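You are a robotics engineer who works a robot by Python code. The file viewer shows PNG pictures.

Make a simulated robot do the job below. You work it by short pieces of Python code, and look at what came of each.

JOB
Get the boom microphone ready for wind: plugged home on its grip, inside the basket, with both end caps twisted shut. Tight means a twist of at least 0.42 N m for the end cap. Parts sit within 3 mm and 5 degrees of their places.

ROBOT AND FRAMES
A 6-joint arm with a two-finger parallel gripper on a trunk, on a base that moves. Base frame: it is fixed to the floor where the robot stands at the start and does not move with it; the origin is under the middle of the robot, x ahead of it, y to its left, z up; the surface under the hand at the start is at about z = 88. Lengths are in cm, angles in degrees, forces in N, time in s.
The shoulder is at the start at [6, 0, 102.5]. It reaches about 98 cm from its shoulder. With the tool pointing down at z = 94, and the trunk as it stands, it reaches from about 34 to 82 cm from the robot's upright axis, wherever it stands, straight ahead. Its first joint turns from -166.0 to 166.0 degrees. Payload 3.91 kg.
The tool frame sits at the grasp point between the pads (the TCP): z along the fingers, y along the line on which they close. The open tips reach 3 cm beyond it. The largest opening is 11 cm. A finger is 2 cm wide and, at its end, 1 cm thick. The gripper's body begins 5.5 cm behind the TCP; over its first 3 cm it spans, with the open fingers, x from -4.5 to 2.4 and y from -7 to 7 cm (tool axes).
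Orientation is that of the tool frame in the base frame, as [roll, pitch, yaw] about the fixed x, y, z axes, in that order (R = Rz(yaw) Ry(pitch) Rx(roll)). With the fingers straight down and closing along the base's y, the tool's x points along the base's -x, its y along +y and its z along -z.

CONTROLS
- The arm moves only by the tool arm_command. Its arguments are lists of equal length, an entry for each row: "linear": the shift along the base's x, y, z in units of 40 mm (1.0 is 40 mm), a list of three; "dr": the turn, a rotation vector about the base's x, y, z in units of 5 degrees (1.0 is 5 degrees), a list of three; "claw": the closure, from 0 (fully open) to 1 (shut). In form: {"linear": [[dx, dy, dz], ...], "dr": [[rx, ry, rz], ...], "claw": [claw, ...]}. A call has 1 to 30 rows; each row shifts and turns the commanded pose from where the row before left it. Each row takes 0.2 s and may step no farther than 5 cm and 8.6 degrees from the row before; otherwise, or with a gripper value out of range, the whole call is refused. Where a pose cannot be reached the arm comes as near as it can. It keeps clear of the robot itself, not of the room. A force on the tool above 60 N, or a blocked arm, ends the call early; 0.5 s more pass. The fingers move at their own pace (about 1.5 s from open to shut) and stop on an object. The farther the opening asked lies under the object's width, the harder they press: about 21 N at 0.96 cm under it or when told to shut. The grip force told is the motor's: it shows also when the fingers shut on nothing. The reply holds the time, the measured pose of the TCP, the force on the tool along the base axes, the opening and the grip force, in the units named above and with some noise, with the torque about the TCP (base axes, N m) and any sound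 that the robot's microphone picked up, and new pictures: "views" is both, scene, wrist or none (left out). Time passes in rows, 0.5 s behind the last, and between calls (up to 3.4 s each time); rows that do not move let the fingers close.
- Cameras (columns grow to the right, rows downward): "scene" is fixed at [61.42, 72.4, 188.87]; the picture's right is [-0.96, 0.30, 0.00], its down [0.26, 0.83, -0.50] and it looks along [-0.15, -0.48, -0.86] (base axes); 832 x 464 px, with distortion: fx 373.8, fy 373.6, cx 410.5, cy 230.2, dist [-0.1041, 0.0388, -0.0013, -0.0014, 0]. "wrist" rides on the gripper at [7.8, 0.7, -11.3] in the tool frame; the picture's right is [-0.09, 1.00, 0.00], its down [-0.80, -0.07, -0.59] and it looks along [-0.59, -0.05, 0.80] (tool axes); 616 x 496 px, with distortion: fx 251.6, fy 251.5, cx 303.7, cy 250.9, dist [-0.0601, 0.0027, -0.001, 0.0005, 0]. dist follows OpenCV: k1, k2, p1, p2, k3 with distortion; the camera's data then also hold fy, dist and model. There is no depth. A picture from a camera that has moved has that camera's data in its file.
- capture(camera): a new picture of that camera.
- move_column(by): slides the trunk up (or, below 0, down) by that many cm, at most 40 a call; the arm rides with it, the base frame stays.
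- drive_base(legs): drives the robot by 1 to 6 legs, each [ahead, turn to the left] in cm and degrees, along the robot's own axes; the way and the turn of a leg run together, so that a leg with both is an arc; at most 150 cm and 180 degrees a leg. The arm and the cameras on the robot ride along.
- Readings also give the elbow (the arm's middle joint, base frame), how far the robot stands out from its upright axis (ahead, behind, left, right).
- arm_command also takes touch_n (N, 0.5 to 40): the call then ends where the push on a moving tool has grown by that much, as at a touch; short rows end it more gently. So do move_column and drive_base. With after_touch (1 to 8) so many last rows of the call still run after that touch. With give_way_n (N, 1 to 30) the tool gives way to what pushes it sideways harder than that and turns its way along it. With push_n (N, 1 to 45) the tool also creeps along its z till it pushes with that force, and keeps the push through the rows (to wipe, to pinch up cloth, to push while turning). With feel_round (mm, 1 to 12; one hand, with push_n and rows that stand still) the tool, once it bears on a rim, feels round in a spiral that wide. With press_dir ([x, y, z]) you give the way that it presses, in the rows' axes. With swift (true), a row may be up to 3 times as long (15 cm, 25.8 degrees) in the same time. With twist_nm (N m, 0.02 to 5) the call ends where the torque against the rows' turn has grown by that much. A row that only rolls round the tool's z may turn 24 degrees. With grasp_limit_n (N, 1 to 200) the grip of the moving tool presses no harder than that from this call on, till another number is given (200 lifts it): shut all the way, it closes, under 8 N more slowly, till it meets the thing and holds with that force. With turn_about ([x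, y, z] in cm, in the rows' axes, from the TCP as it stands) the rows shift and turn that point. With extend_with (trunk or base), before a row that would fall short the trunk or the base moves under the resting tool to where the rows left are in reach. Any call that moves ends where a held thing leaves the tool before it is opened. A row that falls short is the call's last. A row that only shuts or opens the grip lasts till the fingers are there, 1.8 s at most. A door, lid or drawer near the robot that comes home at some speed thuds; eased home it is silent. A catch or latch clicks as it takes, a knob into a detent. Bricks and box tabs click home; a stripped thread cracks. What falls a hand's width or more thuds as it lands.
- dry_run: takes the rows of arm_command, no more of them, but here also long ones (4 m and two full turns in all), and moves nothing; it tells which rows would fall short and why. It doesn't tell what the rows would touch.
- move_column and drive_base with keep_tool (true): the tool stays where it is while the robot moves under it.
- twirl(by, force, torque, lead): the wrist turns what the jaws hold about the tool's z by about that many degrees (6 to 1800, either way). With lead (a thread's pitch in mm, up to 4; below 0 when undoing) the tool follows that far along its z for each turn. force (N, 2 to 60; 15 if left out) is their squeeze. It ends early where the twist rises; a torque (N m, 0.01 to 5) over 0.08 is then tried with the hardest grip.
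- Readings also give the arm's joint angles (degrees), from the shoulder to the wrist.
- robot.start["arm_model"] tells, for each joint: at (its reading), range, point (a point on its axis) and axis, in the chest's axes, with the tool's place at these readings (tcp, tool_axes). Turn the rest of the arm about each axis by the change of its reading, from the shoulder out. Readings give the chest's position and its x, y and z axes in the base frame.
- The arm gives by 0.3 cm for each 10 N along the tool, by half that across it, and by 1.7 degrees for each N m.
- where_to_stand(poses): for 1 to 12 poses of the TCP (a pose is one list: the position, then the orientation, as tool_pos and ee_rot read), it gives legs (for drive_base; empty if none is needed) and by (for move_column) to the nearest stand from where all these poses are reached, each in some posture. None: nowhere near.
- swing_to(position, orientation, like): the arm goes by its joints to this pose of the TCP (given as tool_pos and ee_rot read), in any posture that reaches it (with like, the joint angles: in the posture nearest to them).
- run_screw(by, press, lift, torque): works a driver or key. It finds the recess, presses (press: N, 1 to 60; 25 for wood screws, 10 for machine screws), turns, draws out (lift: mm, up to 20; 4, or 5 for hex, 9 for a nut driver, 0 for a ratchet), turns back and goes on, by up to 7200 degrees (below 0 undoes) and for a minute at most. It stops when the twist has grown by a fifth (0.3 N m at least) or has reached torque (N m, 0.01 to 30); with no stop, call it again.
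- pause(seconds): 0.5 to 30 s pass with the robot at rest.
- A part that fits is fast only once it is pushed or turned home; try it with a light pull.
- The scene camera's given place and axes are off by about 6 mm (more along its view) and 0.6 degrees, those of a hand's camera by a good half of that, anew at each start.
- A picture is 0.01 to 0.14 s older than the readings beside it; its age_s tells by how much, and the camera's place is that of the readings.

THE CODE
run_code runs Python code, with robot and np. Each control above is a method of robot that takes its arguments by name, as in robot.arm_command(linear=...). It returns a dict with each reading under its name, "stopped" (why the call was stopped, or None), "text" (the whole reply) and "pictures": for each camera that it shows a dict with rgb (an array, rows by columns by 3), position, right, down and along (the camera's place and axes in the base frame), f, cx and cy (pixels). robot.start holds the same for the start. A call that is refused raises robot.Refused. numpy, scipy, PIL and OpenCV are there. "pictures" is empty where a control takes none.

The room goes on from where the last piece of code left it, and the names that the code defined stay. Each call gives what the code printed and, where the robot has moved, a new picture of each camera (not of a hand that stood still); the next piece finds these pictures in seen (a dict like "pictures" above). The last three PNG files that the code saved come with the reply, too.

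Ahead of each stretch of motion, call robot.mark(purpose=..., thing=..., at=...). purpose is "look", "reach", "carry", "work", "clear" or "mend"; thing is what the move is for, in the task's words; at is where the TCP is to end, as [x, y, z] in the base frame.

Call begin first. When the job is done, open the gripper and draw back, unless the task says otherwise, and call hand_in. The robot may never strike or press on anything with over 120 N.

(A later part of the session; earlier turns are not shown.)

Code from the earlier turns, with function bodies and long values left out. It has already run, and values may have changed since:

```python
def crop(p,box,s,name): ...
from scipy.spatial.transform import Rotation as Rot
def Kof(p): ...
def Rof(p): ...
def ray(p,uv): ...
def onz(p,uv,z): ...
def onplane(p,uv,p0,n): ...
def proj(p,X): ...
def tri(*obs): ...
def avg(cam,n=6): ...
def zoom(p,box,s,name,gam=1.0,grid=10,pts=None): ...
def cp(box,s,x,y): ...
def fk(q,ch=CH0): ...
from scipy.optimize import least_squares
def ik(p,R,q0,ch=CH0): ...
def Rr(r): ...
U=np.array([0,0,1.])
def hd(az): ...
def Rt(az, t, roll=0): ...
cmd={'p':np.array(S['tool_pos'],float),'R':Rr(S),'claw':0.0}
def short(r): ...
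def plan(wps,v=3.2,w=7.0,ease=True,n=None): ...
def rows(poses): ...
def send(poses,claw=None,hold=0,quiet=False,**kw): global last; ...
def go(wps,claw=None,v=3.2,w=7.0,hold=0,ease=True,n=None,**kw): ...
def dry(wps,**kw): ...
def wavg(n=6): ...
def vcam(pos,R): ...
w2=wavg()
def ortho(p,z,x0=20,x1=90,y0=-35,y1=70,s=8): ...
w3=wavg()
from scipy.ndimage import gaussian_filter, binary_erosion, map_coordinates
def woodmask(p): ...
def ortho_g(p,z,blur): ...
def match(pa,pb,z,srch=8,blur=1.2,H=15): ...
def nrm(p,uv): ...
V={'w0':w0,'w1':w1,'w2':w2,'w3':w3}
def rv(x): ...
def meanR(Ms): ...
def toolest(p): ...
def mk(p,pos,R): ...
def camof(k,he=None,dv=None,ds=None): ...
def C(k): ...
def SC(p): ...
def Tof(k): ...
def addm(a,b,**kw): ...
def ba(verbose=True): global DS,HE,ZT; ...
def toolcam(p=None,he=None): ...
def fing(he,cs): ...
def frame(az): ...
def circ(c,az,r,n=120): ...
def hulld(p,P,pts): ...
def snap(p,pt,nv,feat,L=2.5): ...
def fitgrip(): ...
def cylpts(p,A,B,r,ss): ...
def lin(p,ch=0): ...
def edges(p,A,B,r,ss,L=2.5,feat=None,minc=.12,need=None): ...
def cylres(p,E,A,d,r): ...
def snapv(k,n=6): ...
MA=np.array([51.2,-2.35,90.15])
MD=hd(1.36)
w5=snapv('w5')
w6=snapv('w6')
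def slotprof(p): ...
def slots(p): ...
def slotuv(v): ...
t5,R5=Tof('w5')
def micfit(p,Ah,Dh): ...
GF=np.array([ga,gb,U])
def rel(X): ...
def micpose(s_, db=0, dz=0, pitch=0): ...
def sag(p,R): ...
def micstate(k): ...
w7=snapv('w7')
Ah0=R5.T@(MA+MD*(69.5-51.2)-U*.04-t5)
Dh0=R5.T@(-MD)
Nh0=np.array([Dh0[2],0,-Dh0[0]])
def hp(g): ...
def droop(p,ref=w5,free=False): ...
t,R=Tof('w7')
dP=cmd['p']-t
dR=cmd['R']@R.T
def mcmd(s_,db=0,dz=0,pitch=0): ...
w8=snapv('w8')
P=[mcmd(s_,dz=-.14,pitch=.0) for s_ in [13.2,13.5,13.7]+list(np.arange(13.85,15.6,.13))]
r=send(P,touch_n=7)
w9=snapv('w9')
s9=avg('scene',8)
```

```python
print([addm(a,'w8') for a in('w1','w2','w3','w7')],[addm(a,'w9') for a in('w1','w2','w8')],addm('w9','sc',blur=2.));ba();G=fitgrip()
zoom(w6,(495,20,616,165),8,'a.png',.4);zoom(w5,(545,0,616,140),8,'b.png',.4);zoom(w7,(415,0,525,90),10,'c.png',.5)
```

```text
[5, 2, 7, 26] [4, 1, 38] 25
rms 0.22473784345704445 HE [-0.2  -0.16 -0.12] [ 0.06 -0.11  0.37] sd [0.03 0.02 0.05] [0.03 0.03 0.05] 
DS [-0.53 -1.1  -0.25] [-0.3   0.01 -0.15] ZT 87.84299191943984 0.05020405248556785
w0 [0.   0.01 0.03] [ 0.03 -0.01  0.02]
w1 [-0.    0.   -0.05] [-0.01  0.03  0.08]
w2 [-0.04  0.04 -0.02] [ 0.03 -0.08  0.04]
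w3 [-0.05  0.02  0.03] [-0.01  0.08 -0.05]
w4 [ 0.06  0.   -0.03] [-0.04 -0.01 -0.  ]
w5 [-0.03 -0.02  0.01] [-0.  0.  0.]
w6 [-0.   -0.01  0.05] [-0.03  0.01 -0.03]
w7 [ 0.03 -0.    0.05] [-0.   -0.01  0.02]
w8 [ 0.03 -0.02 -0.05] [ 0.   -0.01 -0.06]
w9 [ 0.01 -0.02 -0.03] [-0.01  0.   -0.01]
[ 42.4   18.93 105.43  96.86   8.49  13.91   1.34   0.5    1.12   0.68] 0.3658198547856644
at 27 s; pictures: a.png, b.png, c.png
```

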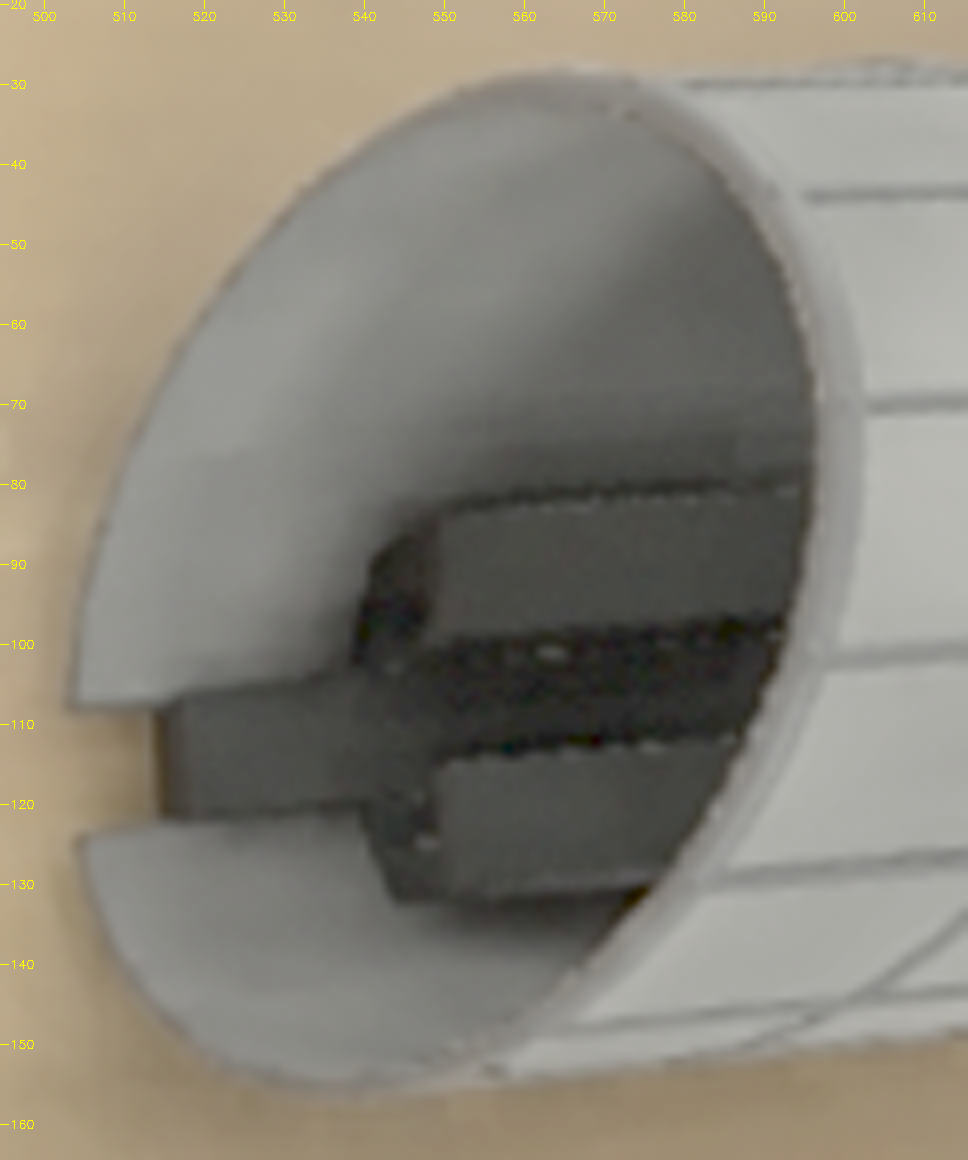

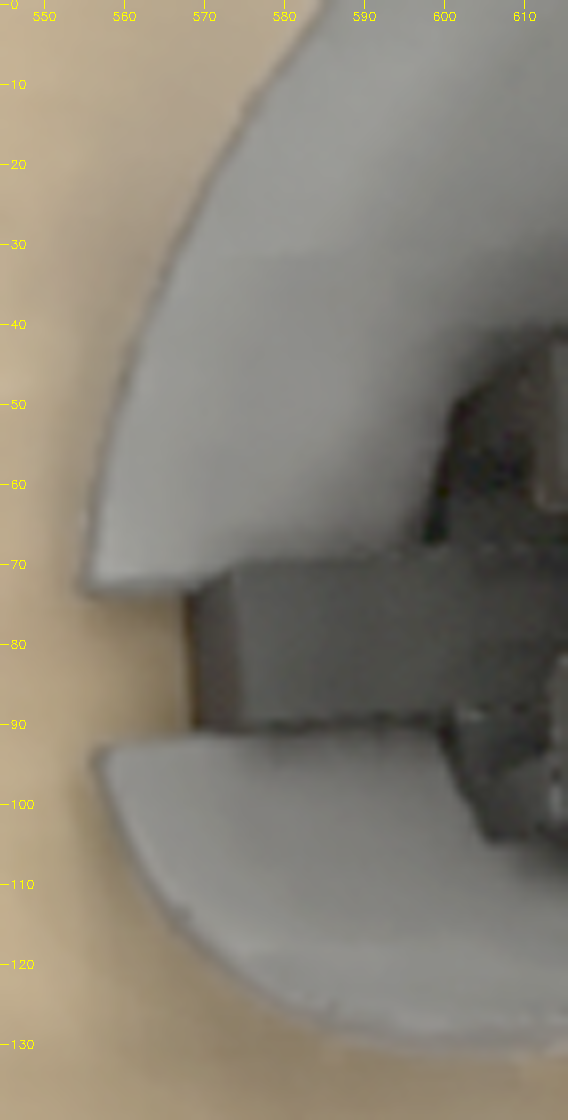

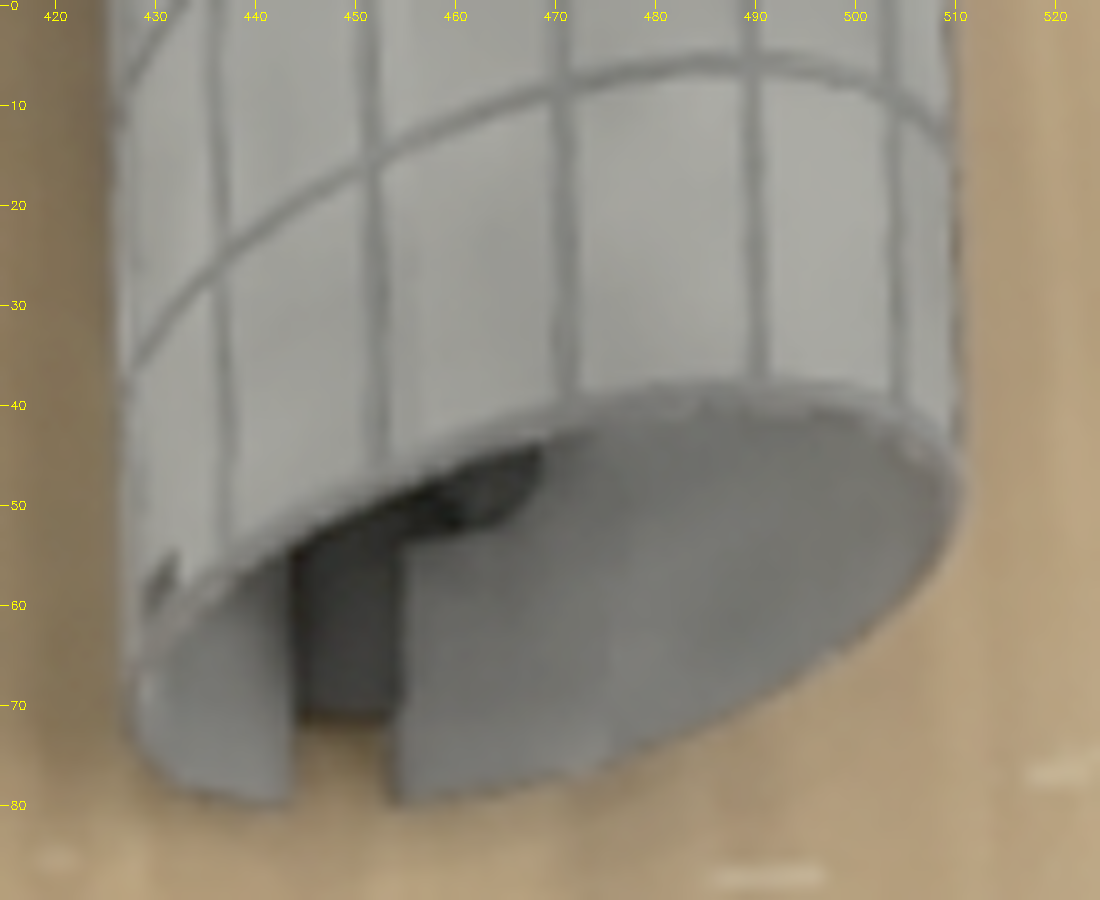

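```python
GC=G[:3].copy();AZ=G[3];ga,gb=frame(AZ);GF=np.array([ga,gb,U])
b6=lambda x,y:cp((495,20),8,x,y);b5=lambda x,y:cp((545,0),8,x,y);b7=lambda x,y:cp((415,0),10,x,y);b4=lambda x,y:cp((500,0),8,x,y);b3=lambda x,y:cp((415,140),6,x,y)
FT={'slot cornerL':[('w6',b6(68,712)),('w5',b5(80,590)),('w4',b4(98,614)),('w3',b3(68,279)),('w7',b7(293,805))],
    'slot cornerR':[('w6',b6(76,840)),('w5',b5(94,752)),('w4',b4(106,746)),('w3',b3(55,343)),('w7',b7(390,805))],
    'lipL outer':[('w6',b6(440,512)),('w4',b4(482,398)),('w5',b5(553,345))],
    'lipL inner':[('w6',b6(438,642)),('w4',b4(485,533)),('w5',b5(556,508))],
    'lipR inner':[('w6',b6(447,762)),('w4',b4(497,658))],
    'lipR outer':[('w6',b6(460,893)),('w4',b4(515,800))],
    'runR foot':[('w6',b6(397,902)),('w4',b4(443,812)),('w5',b5(487,838))],
    'runL foot':[('w6',b6(372,552)),('w4',b4(415,450)),('w5',b5(455,400))],
    'fill topL':[('w6',b6(182,697)),('w5',b5(233,562)),('w4',b4(217,596))],
    'fill topR':[('w6',b6(190,820)),('w5',b5(243,723)),('w4',b4(224,727))]}
FX={}
for n,o in FT.items(): X,e=tri(*[(C(k),uv) for k,uv in o]);FX[n]=X;print(n,X,e)
def woodness(p):
    a=p['rgb'].astype(float);return (a[...,0]-a[...,2])/100
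A=np.array([61.5,16.,91.7]);d=hd(93.5);rb=3.85
for it in range(4):
    E={k:edges(C(k),A,A+d*26,rb,np.arange(1,25,.4),L=[8,4,3,2.5][it],feat=woodness(V[k]),minc=.25) for k in('w0','w1','w2','w3','w7','w8','w9')}
    def f(x): return np.concatenate([cylres(C(k),e,np.array([x[0],16,x[1]]),hd(x[2])+U*x[4],x[3]) for k,e in E.items() if len(e)])
    s=least_squares(f,[A[0],A[2],93.5,rb,0],loss='soft_l1',f_scale=.03);A=np.array([s.x[0],16,s.x[1]]);d=hd(s.x[2]);rb=s.x[3]
    print({k:len(e) for k,e in E.items()},s.x,np.degrees(s.x[4]),np.median(np.abs(s.fun)))
BA_,BAZ,RB=A.copy(),s.x[2],rb;ba_,bb_=frame(BAZ);BF=np.array([ba_,bb_,U])
for n,X in FX.items(): print(n,BF@(X-BA_))
zoom(w2,(310,205,540,300),5,'a.png',.6);zoom(w9,(420,0,540,235),5,'b.png',.6)
```

```text
slot cornerL [60.46 14.76 88.05] [0.03 0.05 0.02 0.04 0.05]
slot cornerR [61.71 14.88 87.98] [0.03 0.01 0.02 0.05 0.05]
lipL outer [59.07 17.67 89.34] [0.02 0.01 0.02]
lipL inner [60.3  17.69 89.31] [0.02 0.02 0.02]
lipR inner [61.45 17.78 89.33] [0.01 0.01]
lipR outer [62.63 18.28 89.  ] [0.03 0.03]
runR foot [62.56 18.02 88.49] [0.01 0.01 0.01]
runL foot [59.1  17.68 88.53] [0.03 0.03 0.01]
fill topL [60.53 15.52 88.61] [0.01 0.04 0.03]
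fill topR [61.72 15.68 88.53] [0.   0.03 0.02]
{'w0': 0, 'w1': 0, 'w2': 0, 'w3': 41, 'w7': 7, 'w8': 44, 'w9': 49} [60.42 91.62 94.47  4.58  0.  ] 0.029773286291078803 0.006628190596533301
{'w0': 2, 'w1': 0, 'w2': 2, 'w3': 40, 'w7': 6, 'w8': 43, 'w9': 48} [60.52 91.67 94.49  4.47  0.  ] 0.06410223360854361 0.00614728920720875
{'w0': 0, 'w1': 0, 'w2': 0, 'w3': 40, 'w7': 6, 'w8': 43, 'w9': 48} [60.81 91.84 94.49  4.14  0.  ] 0.056527162853574085 0.005830294671398839
{'w0': 0, 'w1': 0, 'w2': 4, 'w3': 40, 'w7': 6, 'w8': 43, 'w9': 49} [60.91 91.91 94.48  4.01  0.  ] 0.04256076896392679 0.006179372728586596
slot cornerL [-1.2  -0.55 -3.86]
slot cornerR [-1.18  0.71 -3.93]
lipL outer [ 1.81 -1.71 -2.57]
lipL inner [ 1.73 -0.48 -2.6 ]
lipR inner [ 1.74  0.67 -2.58]
lipR outer [ 2.14  1.89 -2.91]
runR foot [ 1.88  1.8  -3.41]
runL foot [ 1.82 -1.67 -3.37]
fill topL [-0.45 -0.42 -3.29]
fill topR [-0.38  0.78 -3.38]
at 27 s; pictures: a.png, b.png
```

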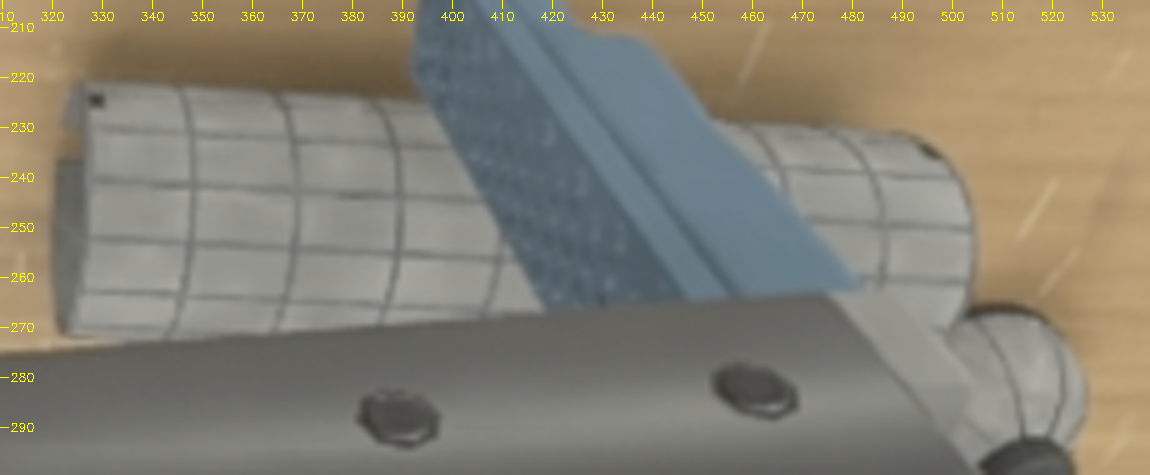

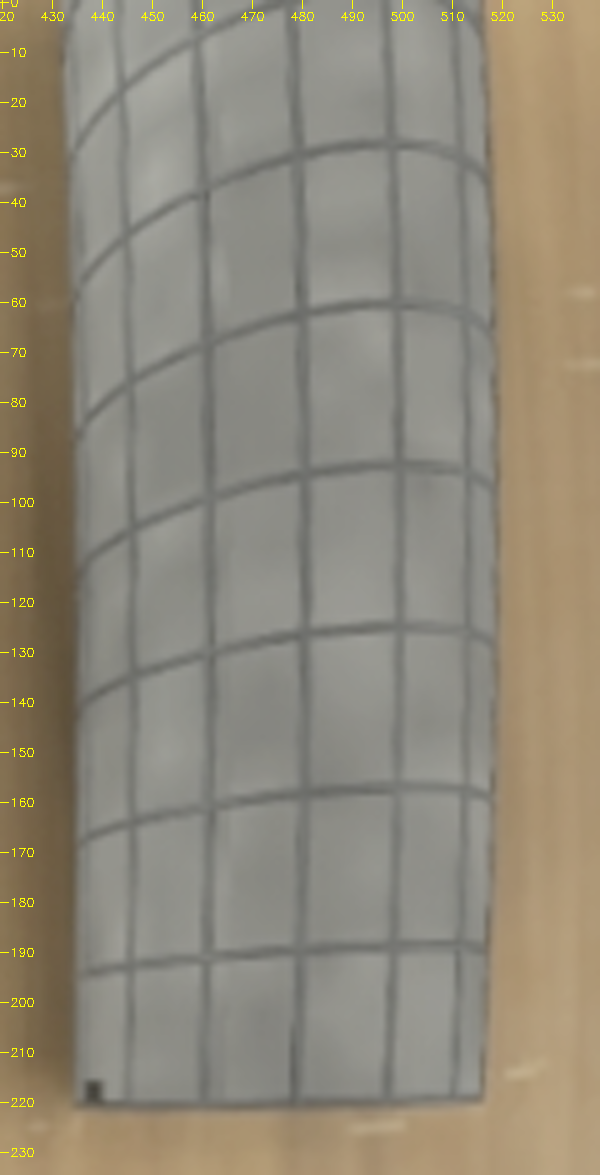

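```python
def chroma(p):
    a=p['rgb'].astype(float);return (a[...,0]-a[...,2])/(a[...,0]+a[...,2]+10)
def edges2(p,A,B,r,ss,L):
    F=chroma(p);E=[];H_,W_=F.shape
    for uv,nv in cylpts(p,A,B,r,ss):
        o=(uv+nv*4).round().astype(int);i=(uv-nv*4).round().astype(int)
        if min(*o,*i)<1 or max(o[0],i[0])>W_-2 or max(o[1],i[1])>H_-2: continue
        if F[o[1],o[0]]<.2 or not -.04<F[i[1],i[0]]<.12 or p['rgb'][i[1],i[0]].mean()<60: continue
        q,c=snap(p,uv,nv,F,L);E.append(q)
    return np.array(E)
A=np.array([61,16.,91.9]);d=hd(94.48);rb=4.
for it in range(3):
    E={k:edges2(C(k),A,A+d*26,rb,np.arange(-.5,25,.3),L=3.) for k in('w0','w1','w2','w3','w4','w6','w7','w8','w9')}
    def f(x): return np.concatenate([cylres(C(k),e,np.array([x[0],16,x[1]]),hd(x[2])+U*x[4],x[3]) for k,e in E.items() if len(e)])
    s=least_squares(f,[A[0],A[2],94.5,rb,0],loss='soft_l1',f_scale=.03);A=np.array([s.x[0],16,s.x[1]]);d=hd(s.x[2]);rb=s.x[3]
    print({k:len(e) for k,e in E.items()},s.x,np.degrees(s.x[4]),np.median(np.abs(s.fun)))
BA_,BAZ,RB=A.copy(),s.x[2],rb;ba_,bb_=frame(BAZ);BF=np.array([ba_,bb_,U])
for n,X in FX.items(): print(n,BF@(X-BA_))
def oncyl(p,uv,A,d,r):
    o,v=ray(p,uv);e=o-A;e=e-d*(e@d);w_=v-d*(v@d);a,b,c=w_@w_,2*w_@e,e@e-r*r
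    return o+v*(-b-np.sqrt(max(b*b-4*a*c,0)))/(2*a)
def bcoord(X): q=BF@(X-BA_);return np.array([q[0],np.degrees(np.arctan2(q[1],q[2]))])
b9=lambda x,y:cp((420,0),5,x,y);b2_=lambda x,y:cp((310,205),5,x,y)
for q in[(94,1090),(207,957),(298,950),(392,947),(458,945),(207,808),(302,793),(398,630),(304,636),(302,314),(298,155)]: print('w9',bcoord(oncyl(C('w9'),b9(*q),BA_,ba_,RB)))
for q in[(97,100),(930,152),(972,228),(974,282),(885,225),(88,130),(88,180),(88,240),(85,292)]: print('w2',bcoord(oncyl(C('w2'),b2_(*q),BA_,ba_,RB)))
for q in[(1192/4+40,502/4+130),(341.5,268)]: print('w0',bcoord(oncyl(C('w0'),q,BA_,ba_,RB)))
for q in[(499,293),(694,285),(881,277),(1061,270),(495,408),(474,192)]: print('w3',bcoord(oncyl(C('w3'),b3(*q),BA_,ba_,RB)))
```

```text
{'w0': 85, 'w1': 67, 'w2': 48, 'w3': 113, 'w4': 12, 'w6': 25, 'w7': 36, 'w8': 134, 'w9': 150} [61.   91.79 94.34  3.98 -0.  ] -0.1852331308021814 0.020790142982178406
{'w0': 85, 'w1': 68, 'w2': 47, 'w3': 114, 'w4': 13, 'w6': 25, 'w7': 35, 'w8': 134, 'w9': 151} [61.   91.79 94.34  3.99 -0.  ] -0.17233291652855015 0.020466938174433125
{'w0': 85, 'w1': 68, 'w2': 47, 'w3': 114, 'w4': 13, 'w6': 25, 'w7': 35, 'w8': 134, 'w9': 151} [61.   91.79 94.34  3.99 -0.  ] -0.17272742792642182 0.020469334407224427
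slot cornerL [-1.19 -0.63 -3.75]
slot cornerR [-1.17  0.63 -3.81]
lipL outer [ 1.81 -1.8  -2.46]
lipL inner [ 1.74 -0.57 -2.48]
lipR inner [ 1.74  0.59 -2.46]
lipR outer [ 2.15  1.8  -2.79]
runR foot [ 1.89  1.71 -3.3 ]
runL foot [ 1.82 -1.76 -3.26]
fill topL [-0.44 -0.5  -3.18]
fill topR [-0.37  0.7  -3.26]
w9 [ -0.7  -86.96]
w9 [  1.91 -47.34]
w9 [  1.91 -24.62]
w9 [ 1.89 -0.58]
w9 [ 1.93 22.16]
w9 [  4.82 -48.  ]
w9 [  4.87 -24.48]
w9 [ 7.77 -0.73]
w9 [  7.79 -24.39]
w9 [ 13.74 -24.24]
w9 [ 16.71 -24.11]
w2 [ -0.76 -88.18]
w2 [ 25.37 -89.3 ]
w2 [ 25.61 -48.45]
w2 [ 25.76 -25.18]
w2 [ 22.7  -47.51]
w2 [ -1.09 -69.47]
w2 [ -1.09 -47.12]
w2 [ -1.   -23.06]
w2 [-0.9   0.56]
w0 [ 25.43 -87.14]
w0 [ 25.75 -42.49]
w3 [  1.87 -23.9 ]
w3 [  4.83 -23.92]
w3 [  7.8  -24.17]
w3 [ 10.79 -24.45]
w3 [ 1.95 -0.22]
w3 [  1.83 -46.8 ]
at 27 s; pictures: none, as the robot has not moved
```

```python
zoom(w3,(38,35,160,150),9,'a.png',.5);zoom(w6,(20,0,150,95),9,'b.png',.45);zoom(w2,(40,102,130,188),12,'c.png',.5)
```

```text
at 27 s; pictures: a.png, b.png, c.png
```

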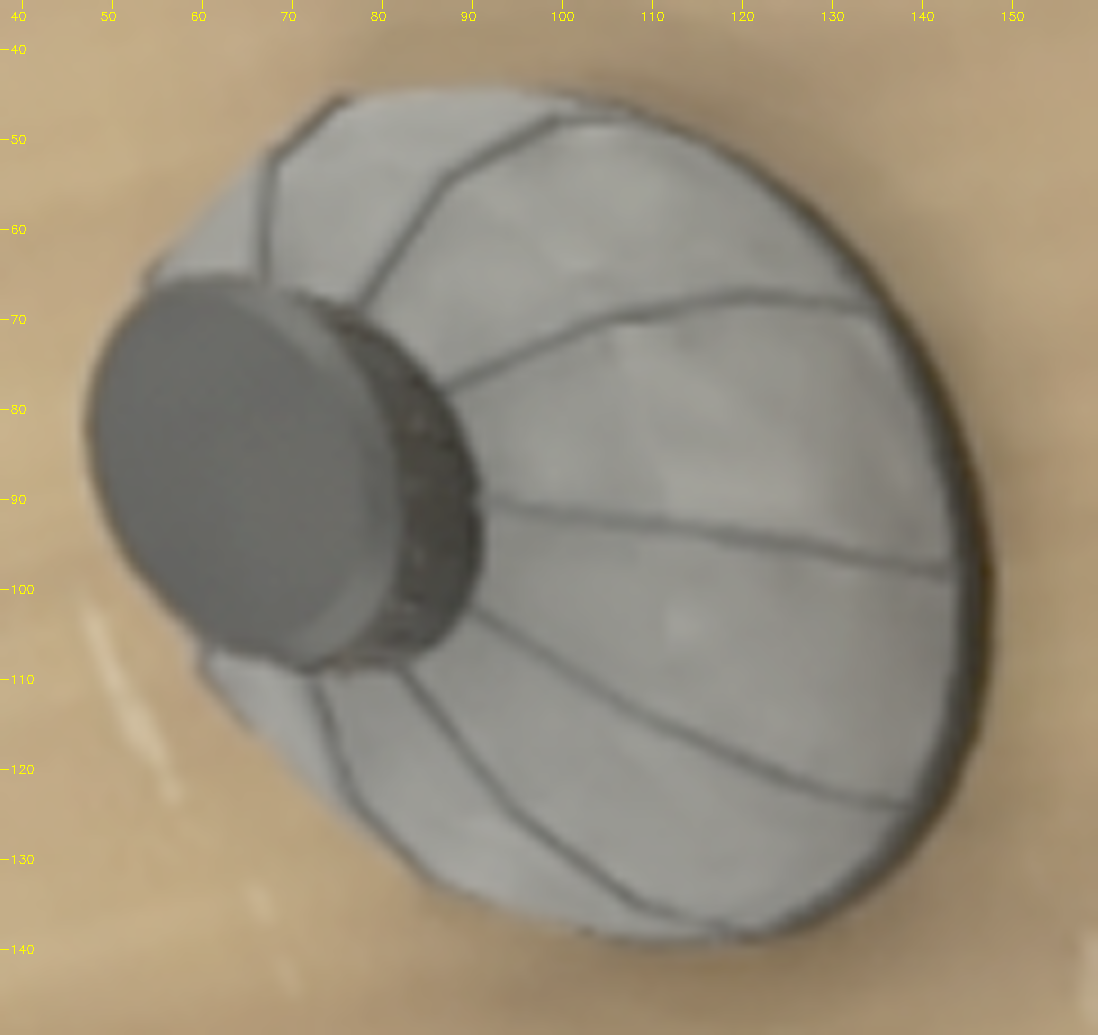

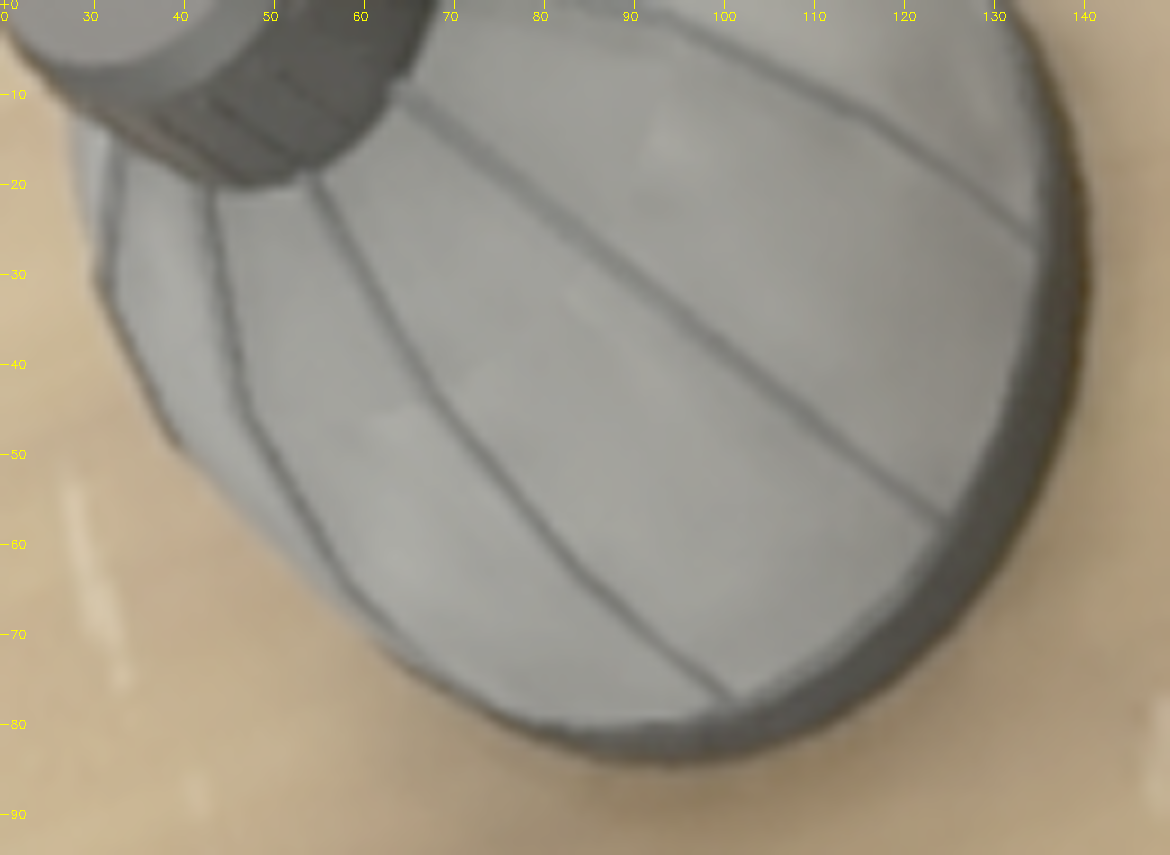

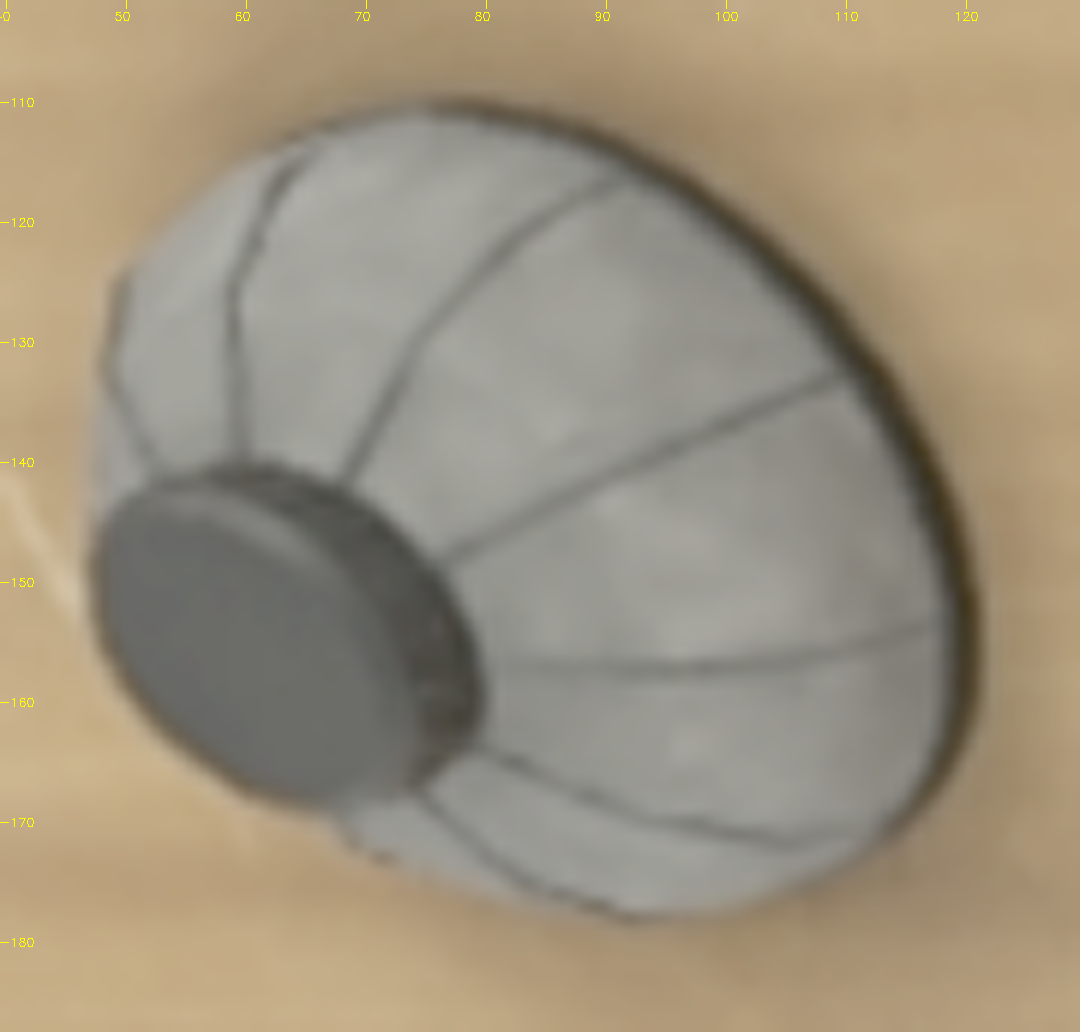

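```python
def sync(k):
    t,R=Tof(k);print('cmd-true',cmd['p']-t,np.degrees(Rot.from_matrix(cmd['R']@R.T).as_rotvec()))
sync('w9')
p0,R0=cmd['p'].copy(),cmd['R'].copy()
robot.mark(purpose='clear',thing='microphone',at=[46.5,15.5,113.5])
P=plan([(p0+np.array([.3,-.6,4.0]),Rt(AZ,25)),((46.5,15.5,113.5),Rt(96,17))],v=2.4)
r=send([(p0,R0)]+P,claw=[.66]+list(np.linspace(.6,.1,len(P))))
w10=snapv('w10');print([addm(a,'w10') for a in('w1','w2','w8','w9')],addm('w10','sc',blur=2.));ba(False);sync('w10')
zoom(w10,(190,0,340,220),5,'a.png',.55,pts=proj(C('w10'),np.r_[circ(GC+ga*-6.95,AZ,.95,24),circ(GC-ga*.5,AZ,1.35,24),circ(GC+ga*7.99,AZ,1.35,24),[GC+ga*-4+gb*q-U*3.1 for q in(-.77,.77)]]))
```

```text
cmd-true [-0.05 -0.07  0.04] [0.04 0.11 0.12]
stopped: None | t=29.3 tool_pos=[46.42, 15.64, 113.45] ee_rot=[-179.8, -16.9, 95.8] wrist_force=[0.7, 0.8, 0.7] moment=[0.0, 0.01, 0.0] finger_gap=9.96 gripper_force=0.0 joint angles=[-13.3, 3.3, 0.0, 106.7, 18.0, 68.8, 91.1] chest position=[0.06, 0.14, 102.53]
   > joints allow a turn about the tool's z of: [80.0, -260.0]
[3, 7, 30, 29] 25
cmd-true [-0.   -0.23  0.04] [ 0.15 -0.07  0.23]
at 29 s; pictures: scene, wrist, a.png
```

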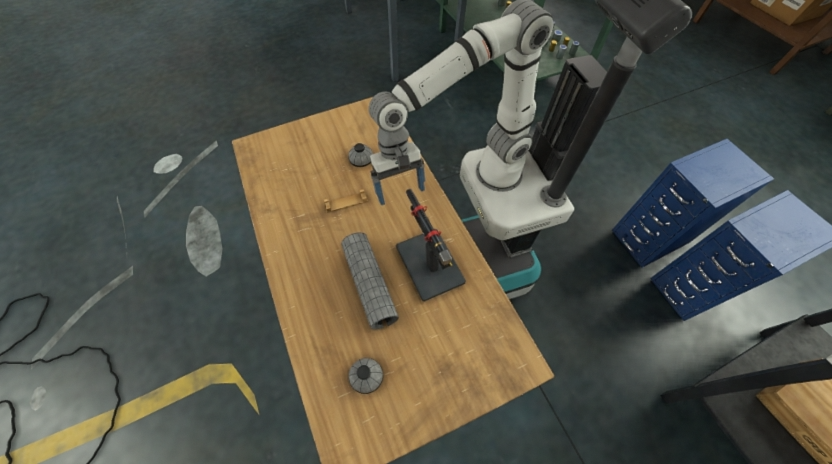

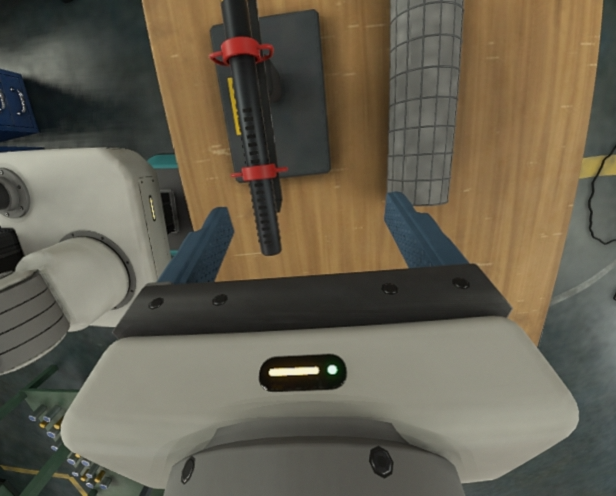

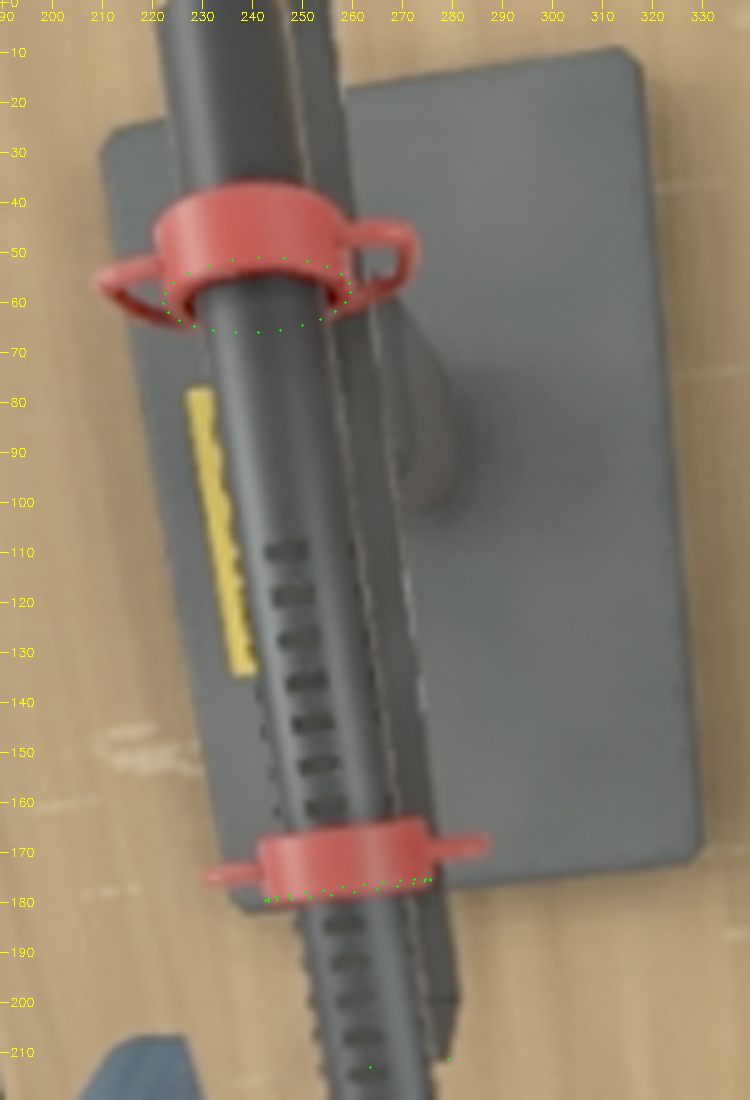

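```python
print('mic tip',rel(onz(C('w10'),(271.5,254.5),GC[2]+.95)))
BC=BA_+ba_*12.2;BC[2]=91.8
pb=BC+U*.6;Rb=Rt(BAZ,0)
offP=np.array([-.02,-.13,.03]);offR=rv(np.radians([.1,0,.17]))
robot.mark(purpose='reach',thing='basket',at=pb.tolist())
P=plan([((55,23,110),Rt(BAZ+1,7)),(pb+offP+np.array([-.4,-.4,9.5]),offR@Rb),(pb+offP,offR@Rb)],v=3.0)
print(np.array([a for a,B in P]))
r=send(P,claw=0)
w11=snapv('w11');sync('w11');t,R=Tof('w11');print(BF@(t-BC),np.degrees(Rot.from_matrix(R@Rb.T).as_rotvec()))
```

```text
mic tip [-6.92  0.18  0.95]
[[ 47.31  16.19 113.43]
 [ 48.9   17.55 113.14]
 [ 51.1   19.47 112.38]
 [ 53.09  21.23 111.34]
 [ 54.83  22.84 110.13]
 [ 56.48  24.44 108.55]
 [ 58.08  26.04 106.31]
 [ 59.26  27.24 103.75]
 [ 59.71  27.7  101.18]
 [ 59.89  27.88  98.46]
 [ 60.01  27.99  95.54]
 [ 60.05  28.03  93.47]
 [ 60.05  28.04  92.43]]
stopped: None | t=32.4 tool_pos=[59.93, 27.97, 92.3] ee_rot=[179.9, -0.1, 94.5] wrist_force=[-0.7, 0.3, -0.5] moment=[0.0, -0.01, -0.02] finger_gap=11.01 gripper_force=0.0 joint angles=[-27.6, 39.4, 0.0, 85.7, -0.1, 54.8, 113.2] chest position=[0.04, 0.12, 102.54]
   > joints allow a turn about the tool's z of: [60.0, -280.0]
cmd-true [ 0.1  -0.14  0.07] [0.08 0.1  0.03]
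[ 0.02 -0.11  0.56] [ 0.02 -0.1   0.14]
at 32 s; pictures: scene, wrist
```

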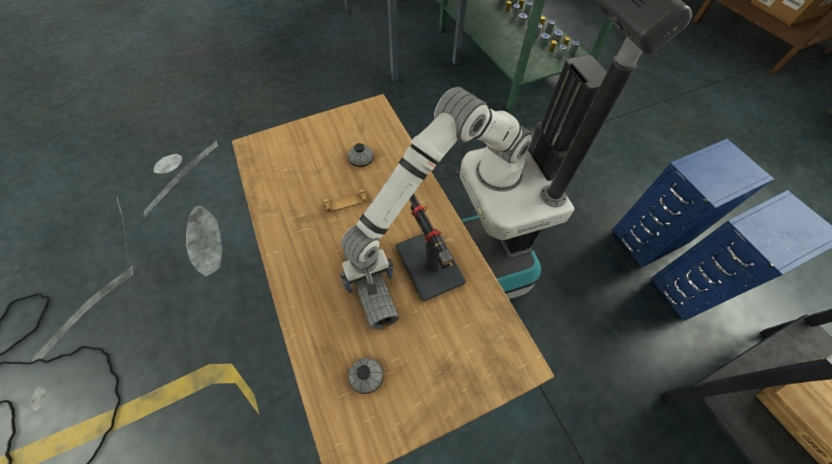

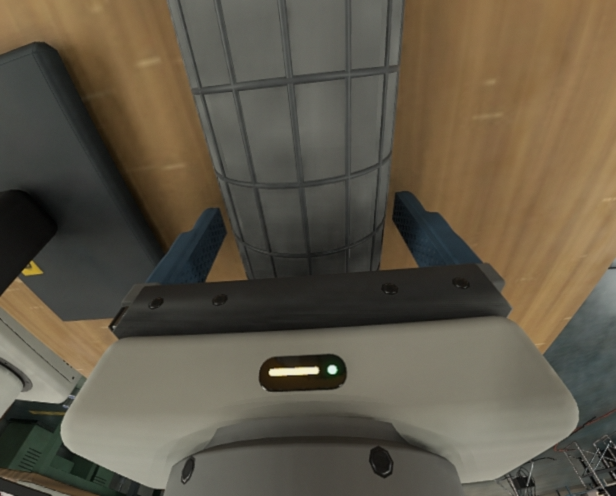

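```python
DA=23.75;S0=1.88-12.2;DSs=2.965;RW=4.03
def bpt(s_,ang,r=None):
    r=RW if r is None else r
    s_,ang=np.broadcast_arrays(np.array(s_,float),np.radians(ang));return np.stack([s_,r*np.sin(ang),r*np.cos(ang)],-1)
# basket frame: columns along, right, up (left-handed, kept as a plain matrix)
def bfit(p,c0,F0,verbose=True,L0=7):
    cam=toolcam(p);g=gaussian_filter(np.log(p['rgb'].astype(float).mean(2)+5),1.2);ch=chroma(p)
    M=[(bpt(s_,k*DA),np.array([1.,0,0])) for k in(-2,-1,0,1,2) for s_ in np.arange(0,9.5,.25) if abs(((s_-S0)/DSs+.5)%1-.5)>.13]
    M+=[(bpt(S0+j*DSs,a),bpt(0,a+90,1.)) for j in(4,5,6) for a in np.arange(-52,53,2.5) if abs((a/DA+.5)%1-.5)>.17]
    X=np.array([m[0] for m in M]);T=np.array([m[1] for m in M]);c,F=c0.copy(),F0.copy()
    for L in(L0,4,3):
        uv=proj(cam,c+X@F.T);t=proj(cam,c+(X+.05*T)@F.T)-uv;nv=np.c_[t[:,1],-t[:,0]];nv/=np.linalg.norm(nv,axis=1)[:,None]
        ok=(uv[:,1]>8)&(uv[:,1]<262);ts=np.arange(-L-5,L+5.01,.25);Q=[]
        for a,n in zip(uv,nv):
            xy=a+ts[:,None]*n;v=map_coordinates(g,[xy[:,1],xy[:,0]],order=1,mode='nearest');h=gaussian_filter(v,4)-gaussian_filter(v,16);i=20+np.argmin(h[20:-20])
            Q.append(a+n*(ts[i]+.25*.5*np.clip((h[i-1]-h[i+1])/(h[i-1]+h[i+1]-2*h[i]+1e-12),-1,1)))
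        Q=np.array(Q);E=edges2(cam,c,c+F[:,0],4.0,np.arange(0,11,.15),3.)
        def f(x):
            F2=rv(x[3:6])@F;c2=c+x[:3];e=((proj(cam,c2+X[ok]@F2.T)-Q[ok])*nv[ok]).sum(1)
            return np.r_[e,cylres(cam,E,c2,F2[:,0],4.02)*20 if len(E) else []]
        s=least_squares(f,np.zeros(6),loss='soft_l1',f_scale=.4);c=c+s.x[:3];F=rv(s.x[3:6])@F
    if verbose: print('n',ok.sum(),len(E),'res',np.median(np.abs(s.fun)).round(2),'c',c,'axis deg (y,z)',np.degrees(F[1:,0]),'roll',np.degrees(F[1,2]).round(2))
    return c,F
t,R=Tof('w11');c0=R.T@(BC-t);F0=R.T@BF.T;print(c0,np.degrees(F0[1:,0]),np.degrees(F0[1,2]))
c11,F11=bfit(w11,c0,F0)
r=send([(cmd['p']+bb_*.08,cmd['R'])]+[(cmd['p']+bb_*.08,cmd['R'])]*2,claw=[.1,1,1])
w12=snapv('w12');sync('w12');c12,F12=bfit(w12,c11,F11)
zoom(w12,(150,0,450,290),3,'a.png',.6,pts=proj(toolcam(w12),c12+np.array([bpt(S0+j*DSs,k*DA) for j in(4,5,6) for k in range(-2,3)])@F12.T))
```

```text
[-0.02  0.11  0.56] [0.14 0.01] 0.09789903263631786
n 207 120 res 0.66 c [-0.14  0.13  0.75] axis deg (y,z) [0.13 0.01] roll 0.34
stopped: None | t=33.9 tool_pos=[60.0, 28.26, 92.44] ee_rot=[179.9, -0.1, 94.5] wrist_force=[-1.3, -0.2, 0.7] moment=[0.04, 0.01, 0.0] finger_gap=7.88 gripper_force=21.1 joint angles=[-27.6, 39.5, 0.0, 85.3, -0.1, 55.1, 113.2] chest position=[0.05, 0.12, 102.54]
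   > mean force: [-0.67, -0.31, 0.32]
   > joints allow a turn about the tool's z of: [60.0, -280.0]
cmd-true [ 0.1  -0.25 -0.05] [0.11 0.09 0.03]
n 208 98 res 0.69 c [-0.2   0.01  0.8 ] axis deg (y,z) [0.01 0.3 ] roll 0.37
at 34 s; pictures: scene, wrist, a.png
```

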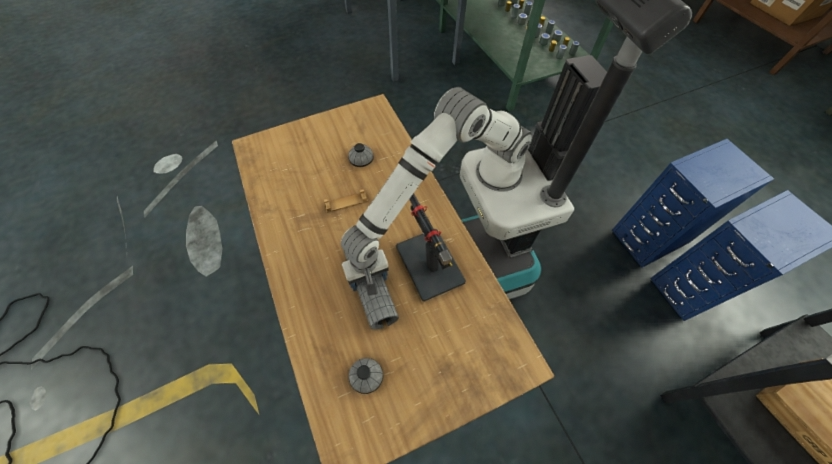

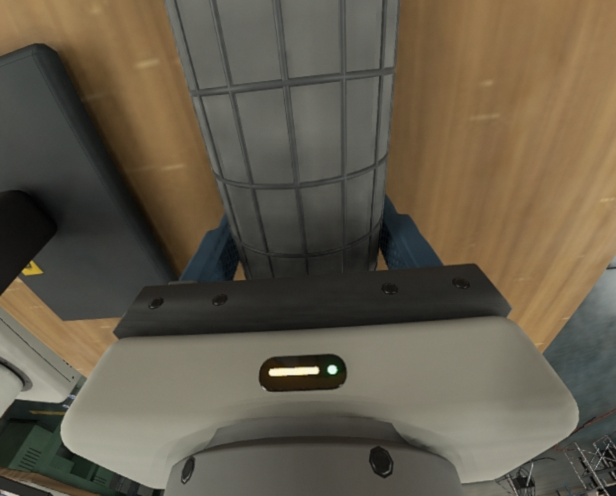

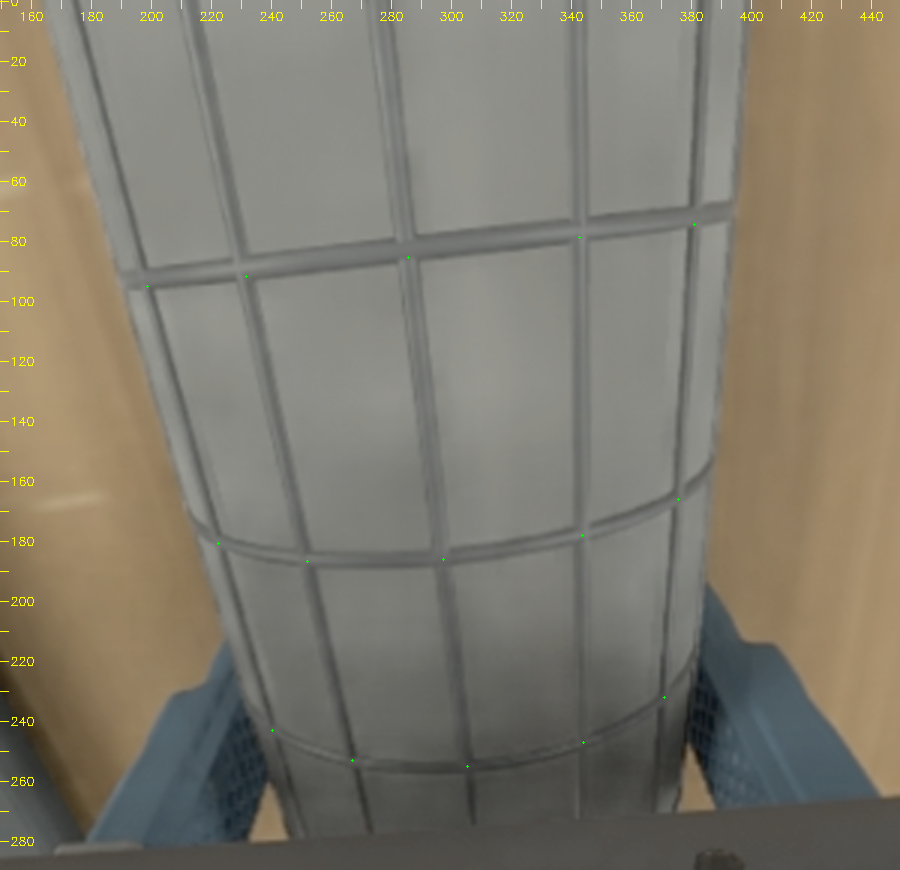

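```python
CB=np.array([-.08,.01,.65]);FB=np.array([[1,0,0],[0,1,0],[0,0,-1.]]).T
FB=rv(np.radians([.2,0,0]))@FB
def bpose(s_,db=0,dz=0):
    # s_: the basket's leading end along the rail
    R=GF.T@np.linalg.inv(FB);return GC+ga*(s_-13.6)+gb*db+U*dz-R@CB,R
offP=np.array([-.03,-.17,.08]);offR=rv(np.radians([.1,0,.15]))
def bcmd(*a,**k):
    p,R=bpose(*a,**k);return p+offP,offR@R
p0=cmd['p'].copy()
W=[(p0+np.array([0,-1.2,4]),cmd['R']),(bcmd(6,db=14,dz=-2.5)),(bcmd(-7.5,db=8.3,dz=0)),(bcmd(-9.6,db=4,dz=0)),bcmd(-8.6)]
P=plan(W,v=3.0);print(len(P));print(np.array([rel(a+B@(CB+[13.6,0,0])) for a,B in P]))
```

```text
17
[[ 20.25  19.23 -12.59]
 [ 19.7   19.16 -10.61]
 [ 18.45  18.9   -8.55]
 [ 16.46  18.21  -6.86]
 [ 13.92  17.24  -5.38]
 [ 11.09  16.09  -4.13]
 [  8.2   14.9   -3.11]
 [  5.51  13.79  -2.31]
 [  2.73  12.84  -1.59]
 [ -0.21  11.86  -0.94]
 [ -3.09  10.79  -0.39]
 [ -5.68   9.57  -0.02]
 [ -7.74   8.14   0.1 ]
 [ -9.46   5.62   0.1 ]
 [ -9.62   2.8    0.1 ]
 [ -9.17   0.89   0.1 ]
 [ -8.76  -0.09   0.1 ]]
at 34 s; pictures: none, as the robot has not moved
```

```python
robot.mark(purpose='carry',thing='basket',at=W[-1][0].tolist())
r=send(P)
w13=snapv('w13');print([addm(a,'w13') for a in('w1','w2','w7','w8')],addm('w13','sc',blur=2.));ba(False);sync('w13')
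c13,F13=bfit(w13,c12,F12)
def bstate(k,c=None,F=None):
    t,R=Tof(k);c=CB if c is None else c;F=FB if F is None else F
    print('lead end',rel(t+R@(c+F[:,0]*13.6)),'runner mouth',rel(t+R@(c+F[:,0]*10.6-F[:,2]*3.1)),'axis deg (right,up)',np.degrees(GF@R@F[:,0])[1:],'roll',np.degrees((GF@R@F[:,2])[1]).round(2))
bstate('w13');bstate('w13',c13,F13)
s13=avg('scene',8);zoom(s13,(360,120,460,240),9,'a.png',.7)
```

```text
stopped: None | t=37.7 tool_pos=[44.68, -3.07, 106.05] ee_rot=[179.7, 0.1, 96.9] wrist_force=[-0.1, 0.1, -1.7] moment=[0.0, -0.05, -0.01] finger_gap=7.88 gripper_force=20.9 joint angles=[4.6, 1.9, 0.0, 119.0, -0.1, 58.8, 78.5] chest position=[0.05, 0.13, 102.53]
   > joints allow a turn about the tool's z of: [90.0, -250.0]
[1, 4, 19, 3] 29
cmd-true [ 0.2  -0.24  0.05] [0.22 0.12 0.04]
n 208 98 res 0.51 c [-0.19  0.01  0.79] axis deg (y,z) [-0.05  0.34] roll 0.31
lead end [-8.5  -0.25 -0.  ] runner mouth [-11.51  -0.24  -3.09] axis deg (right,up) [-0.11 -0.14] roll -0.11
lead end [-8.61 -0.26 -0.22] runner mouth [-11.64  -0.25  -3.3 ] axis deg (right,up) [-0.16 -0.48] roll 0.0
at 38 s; pictures: scene, wrist, a.png
```

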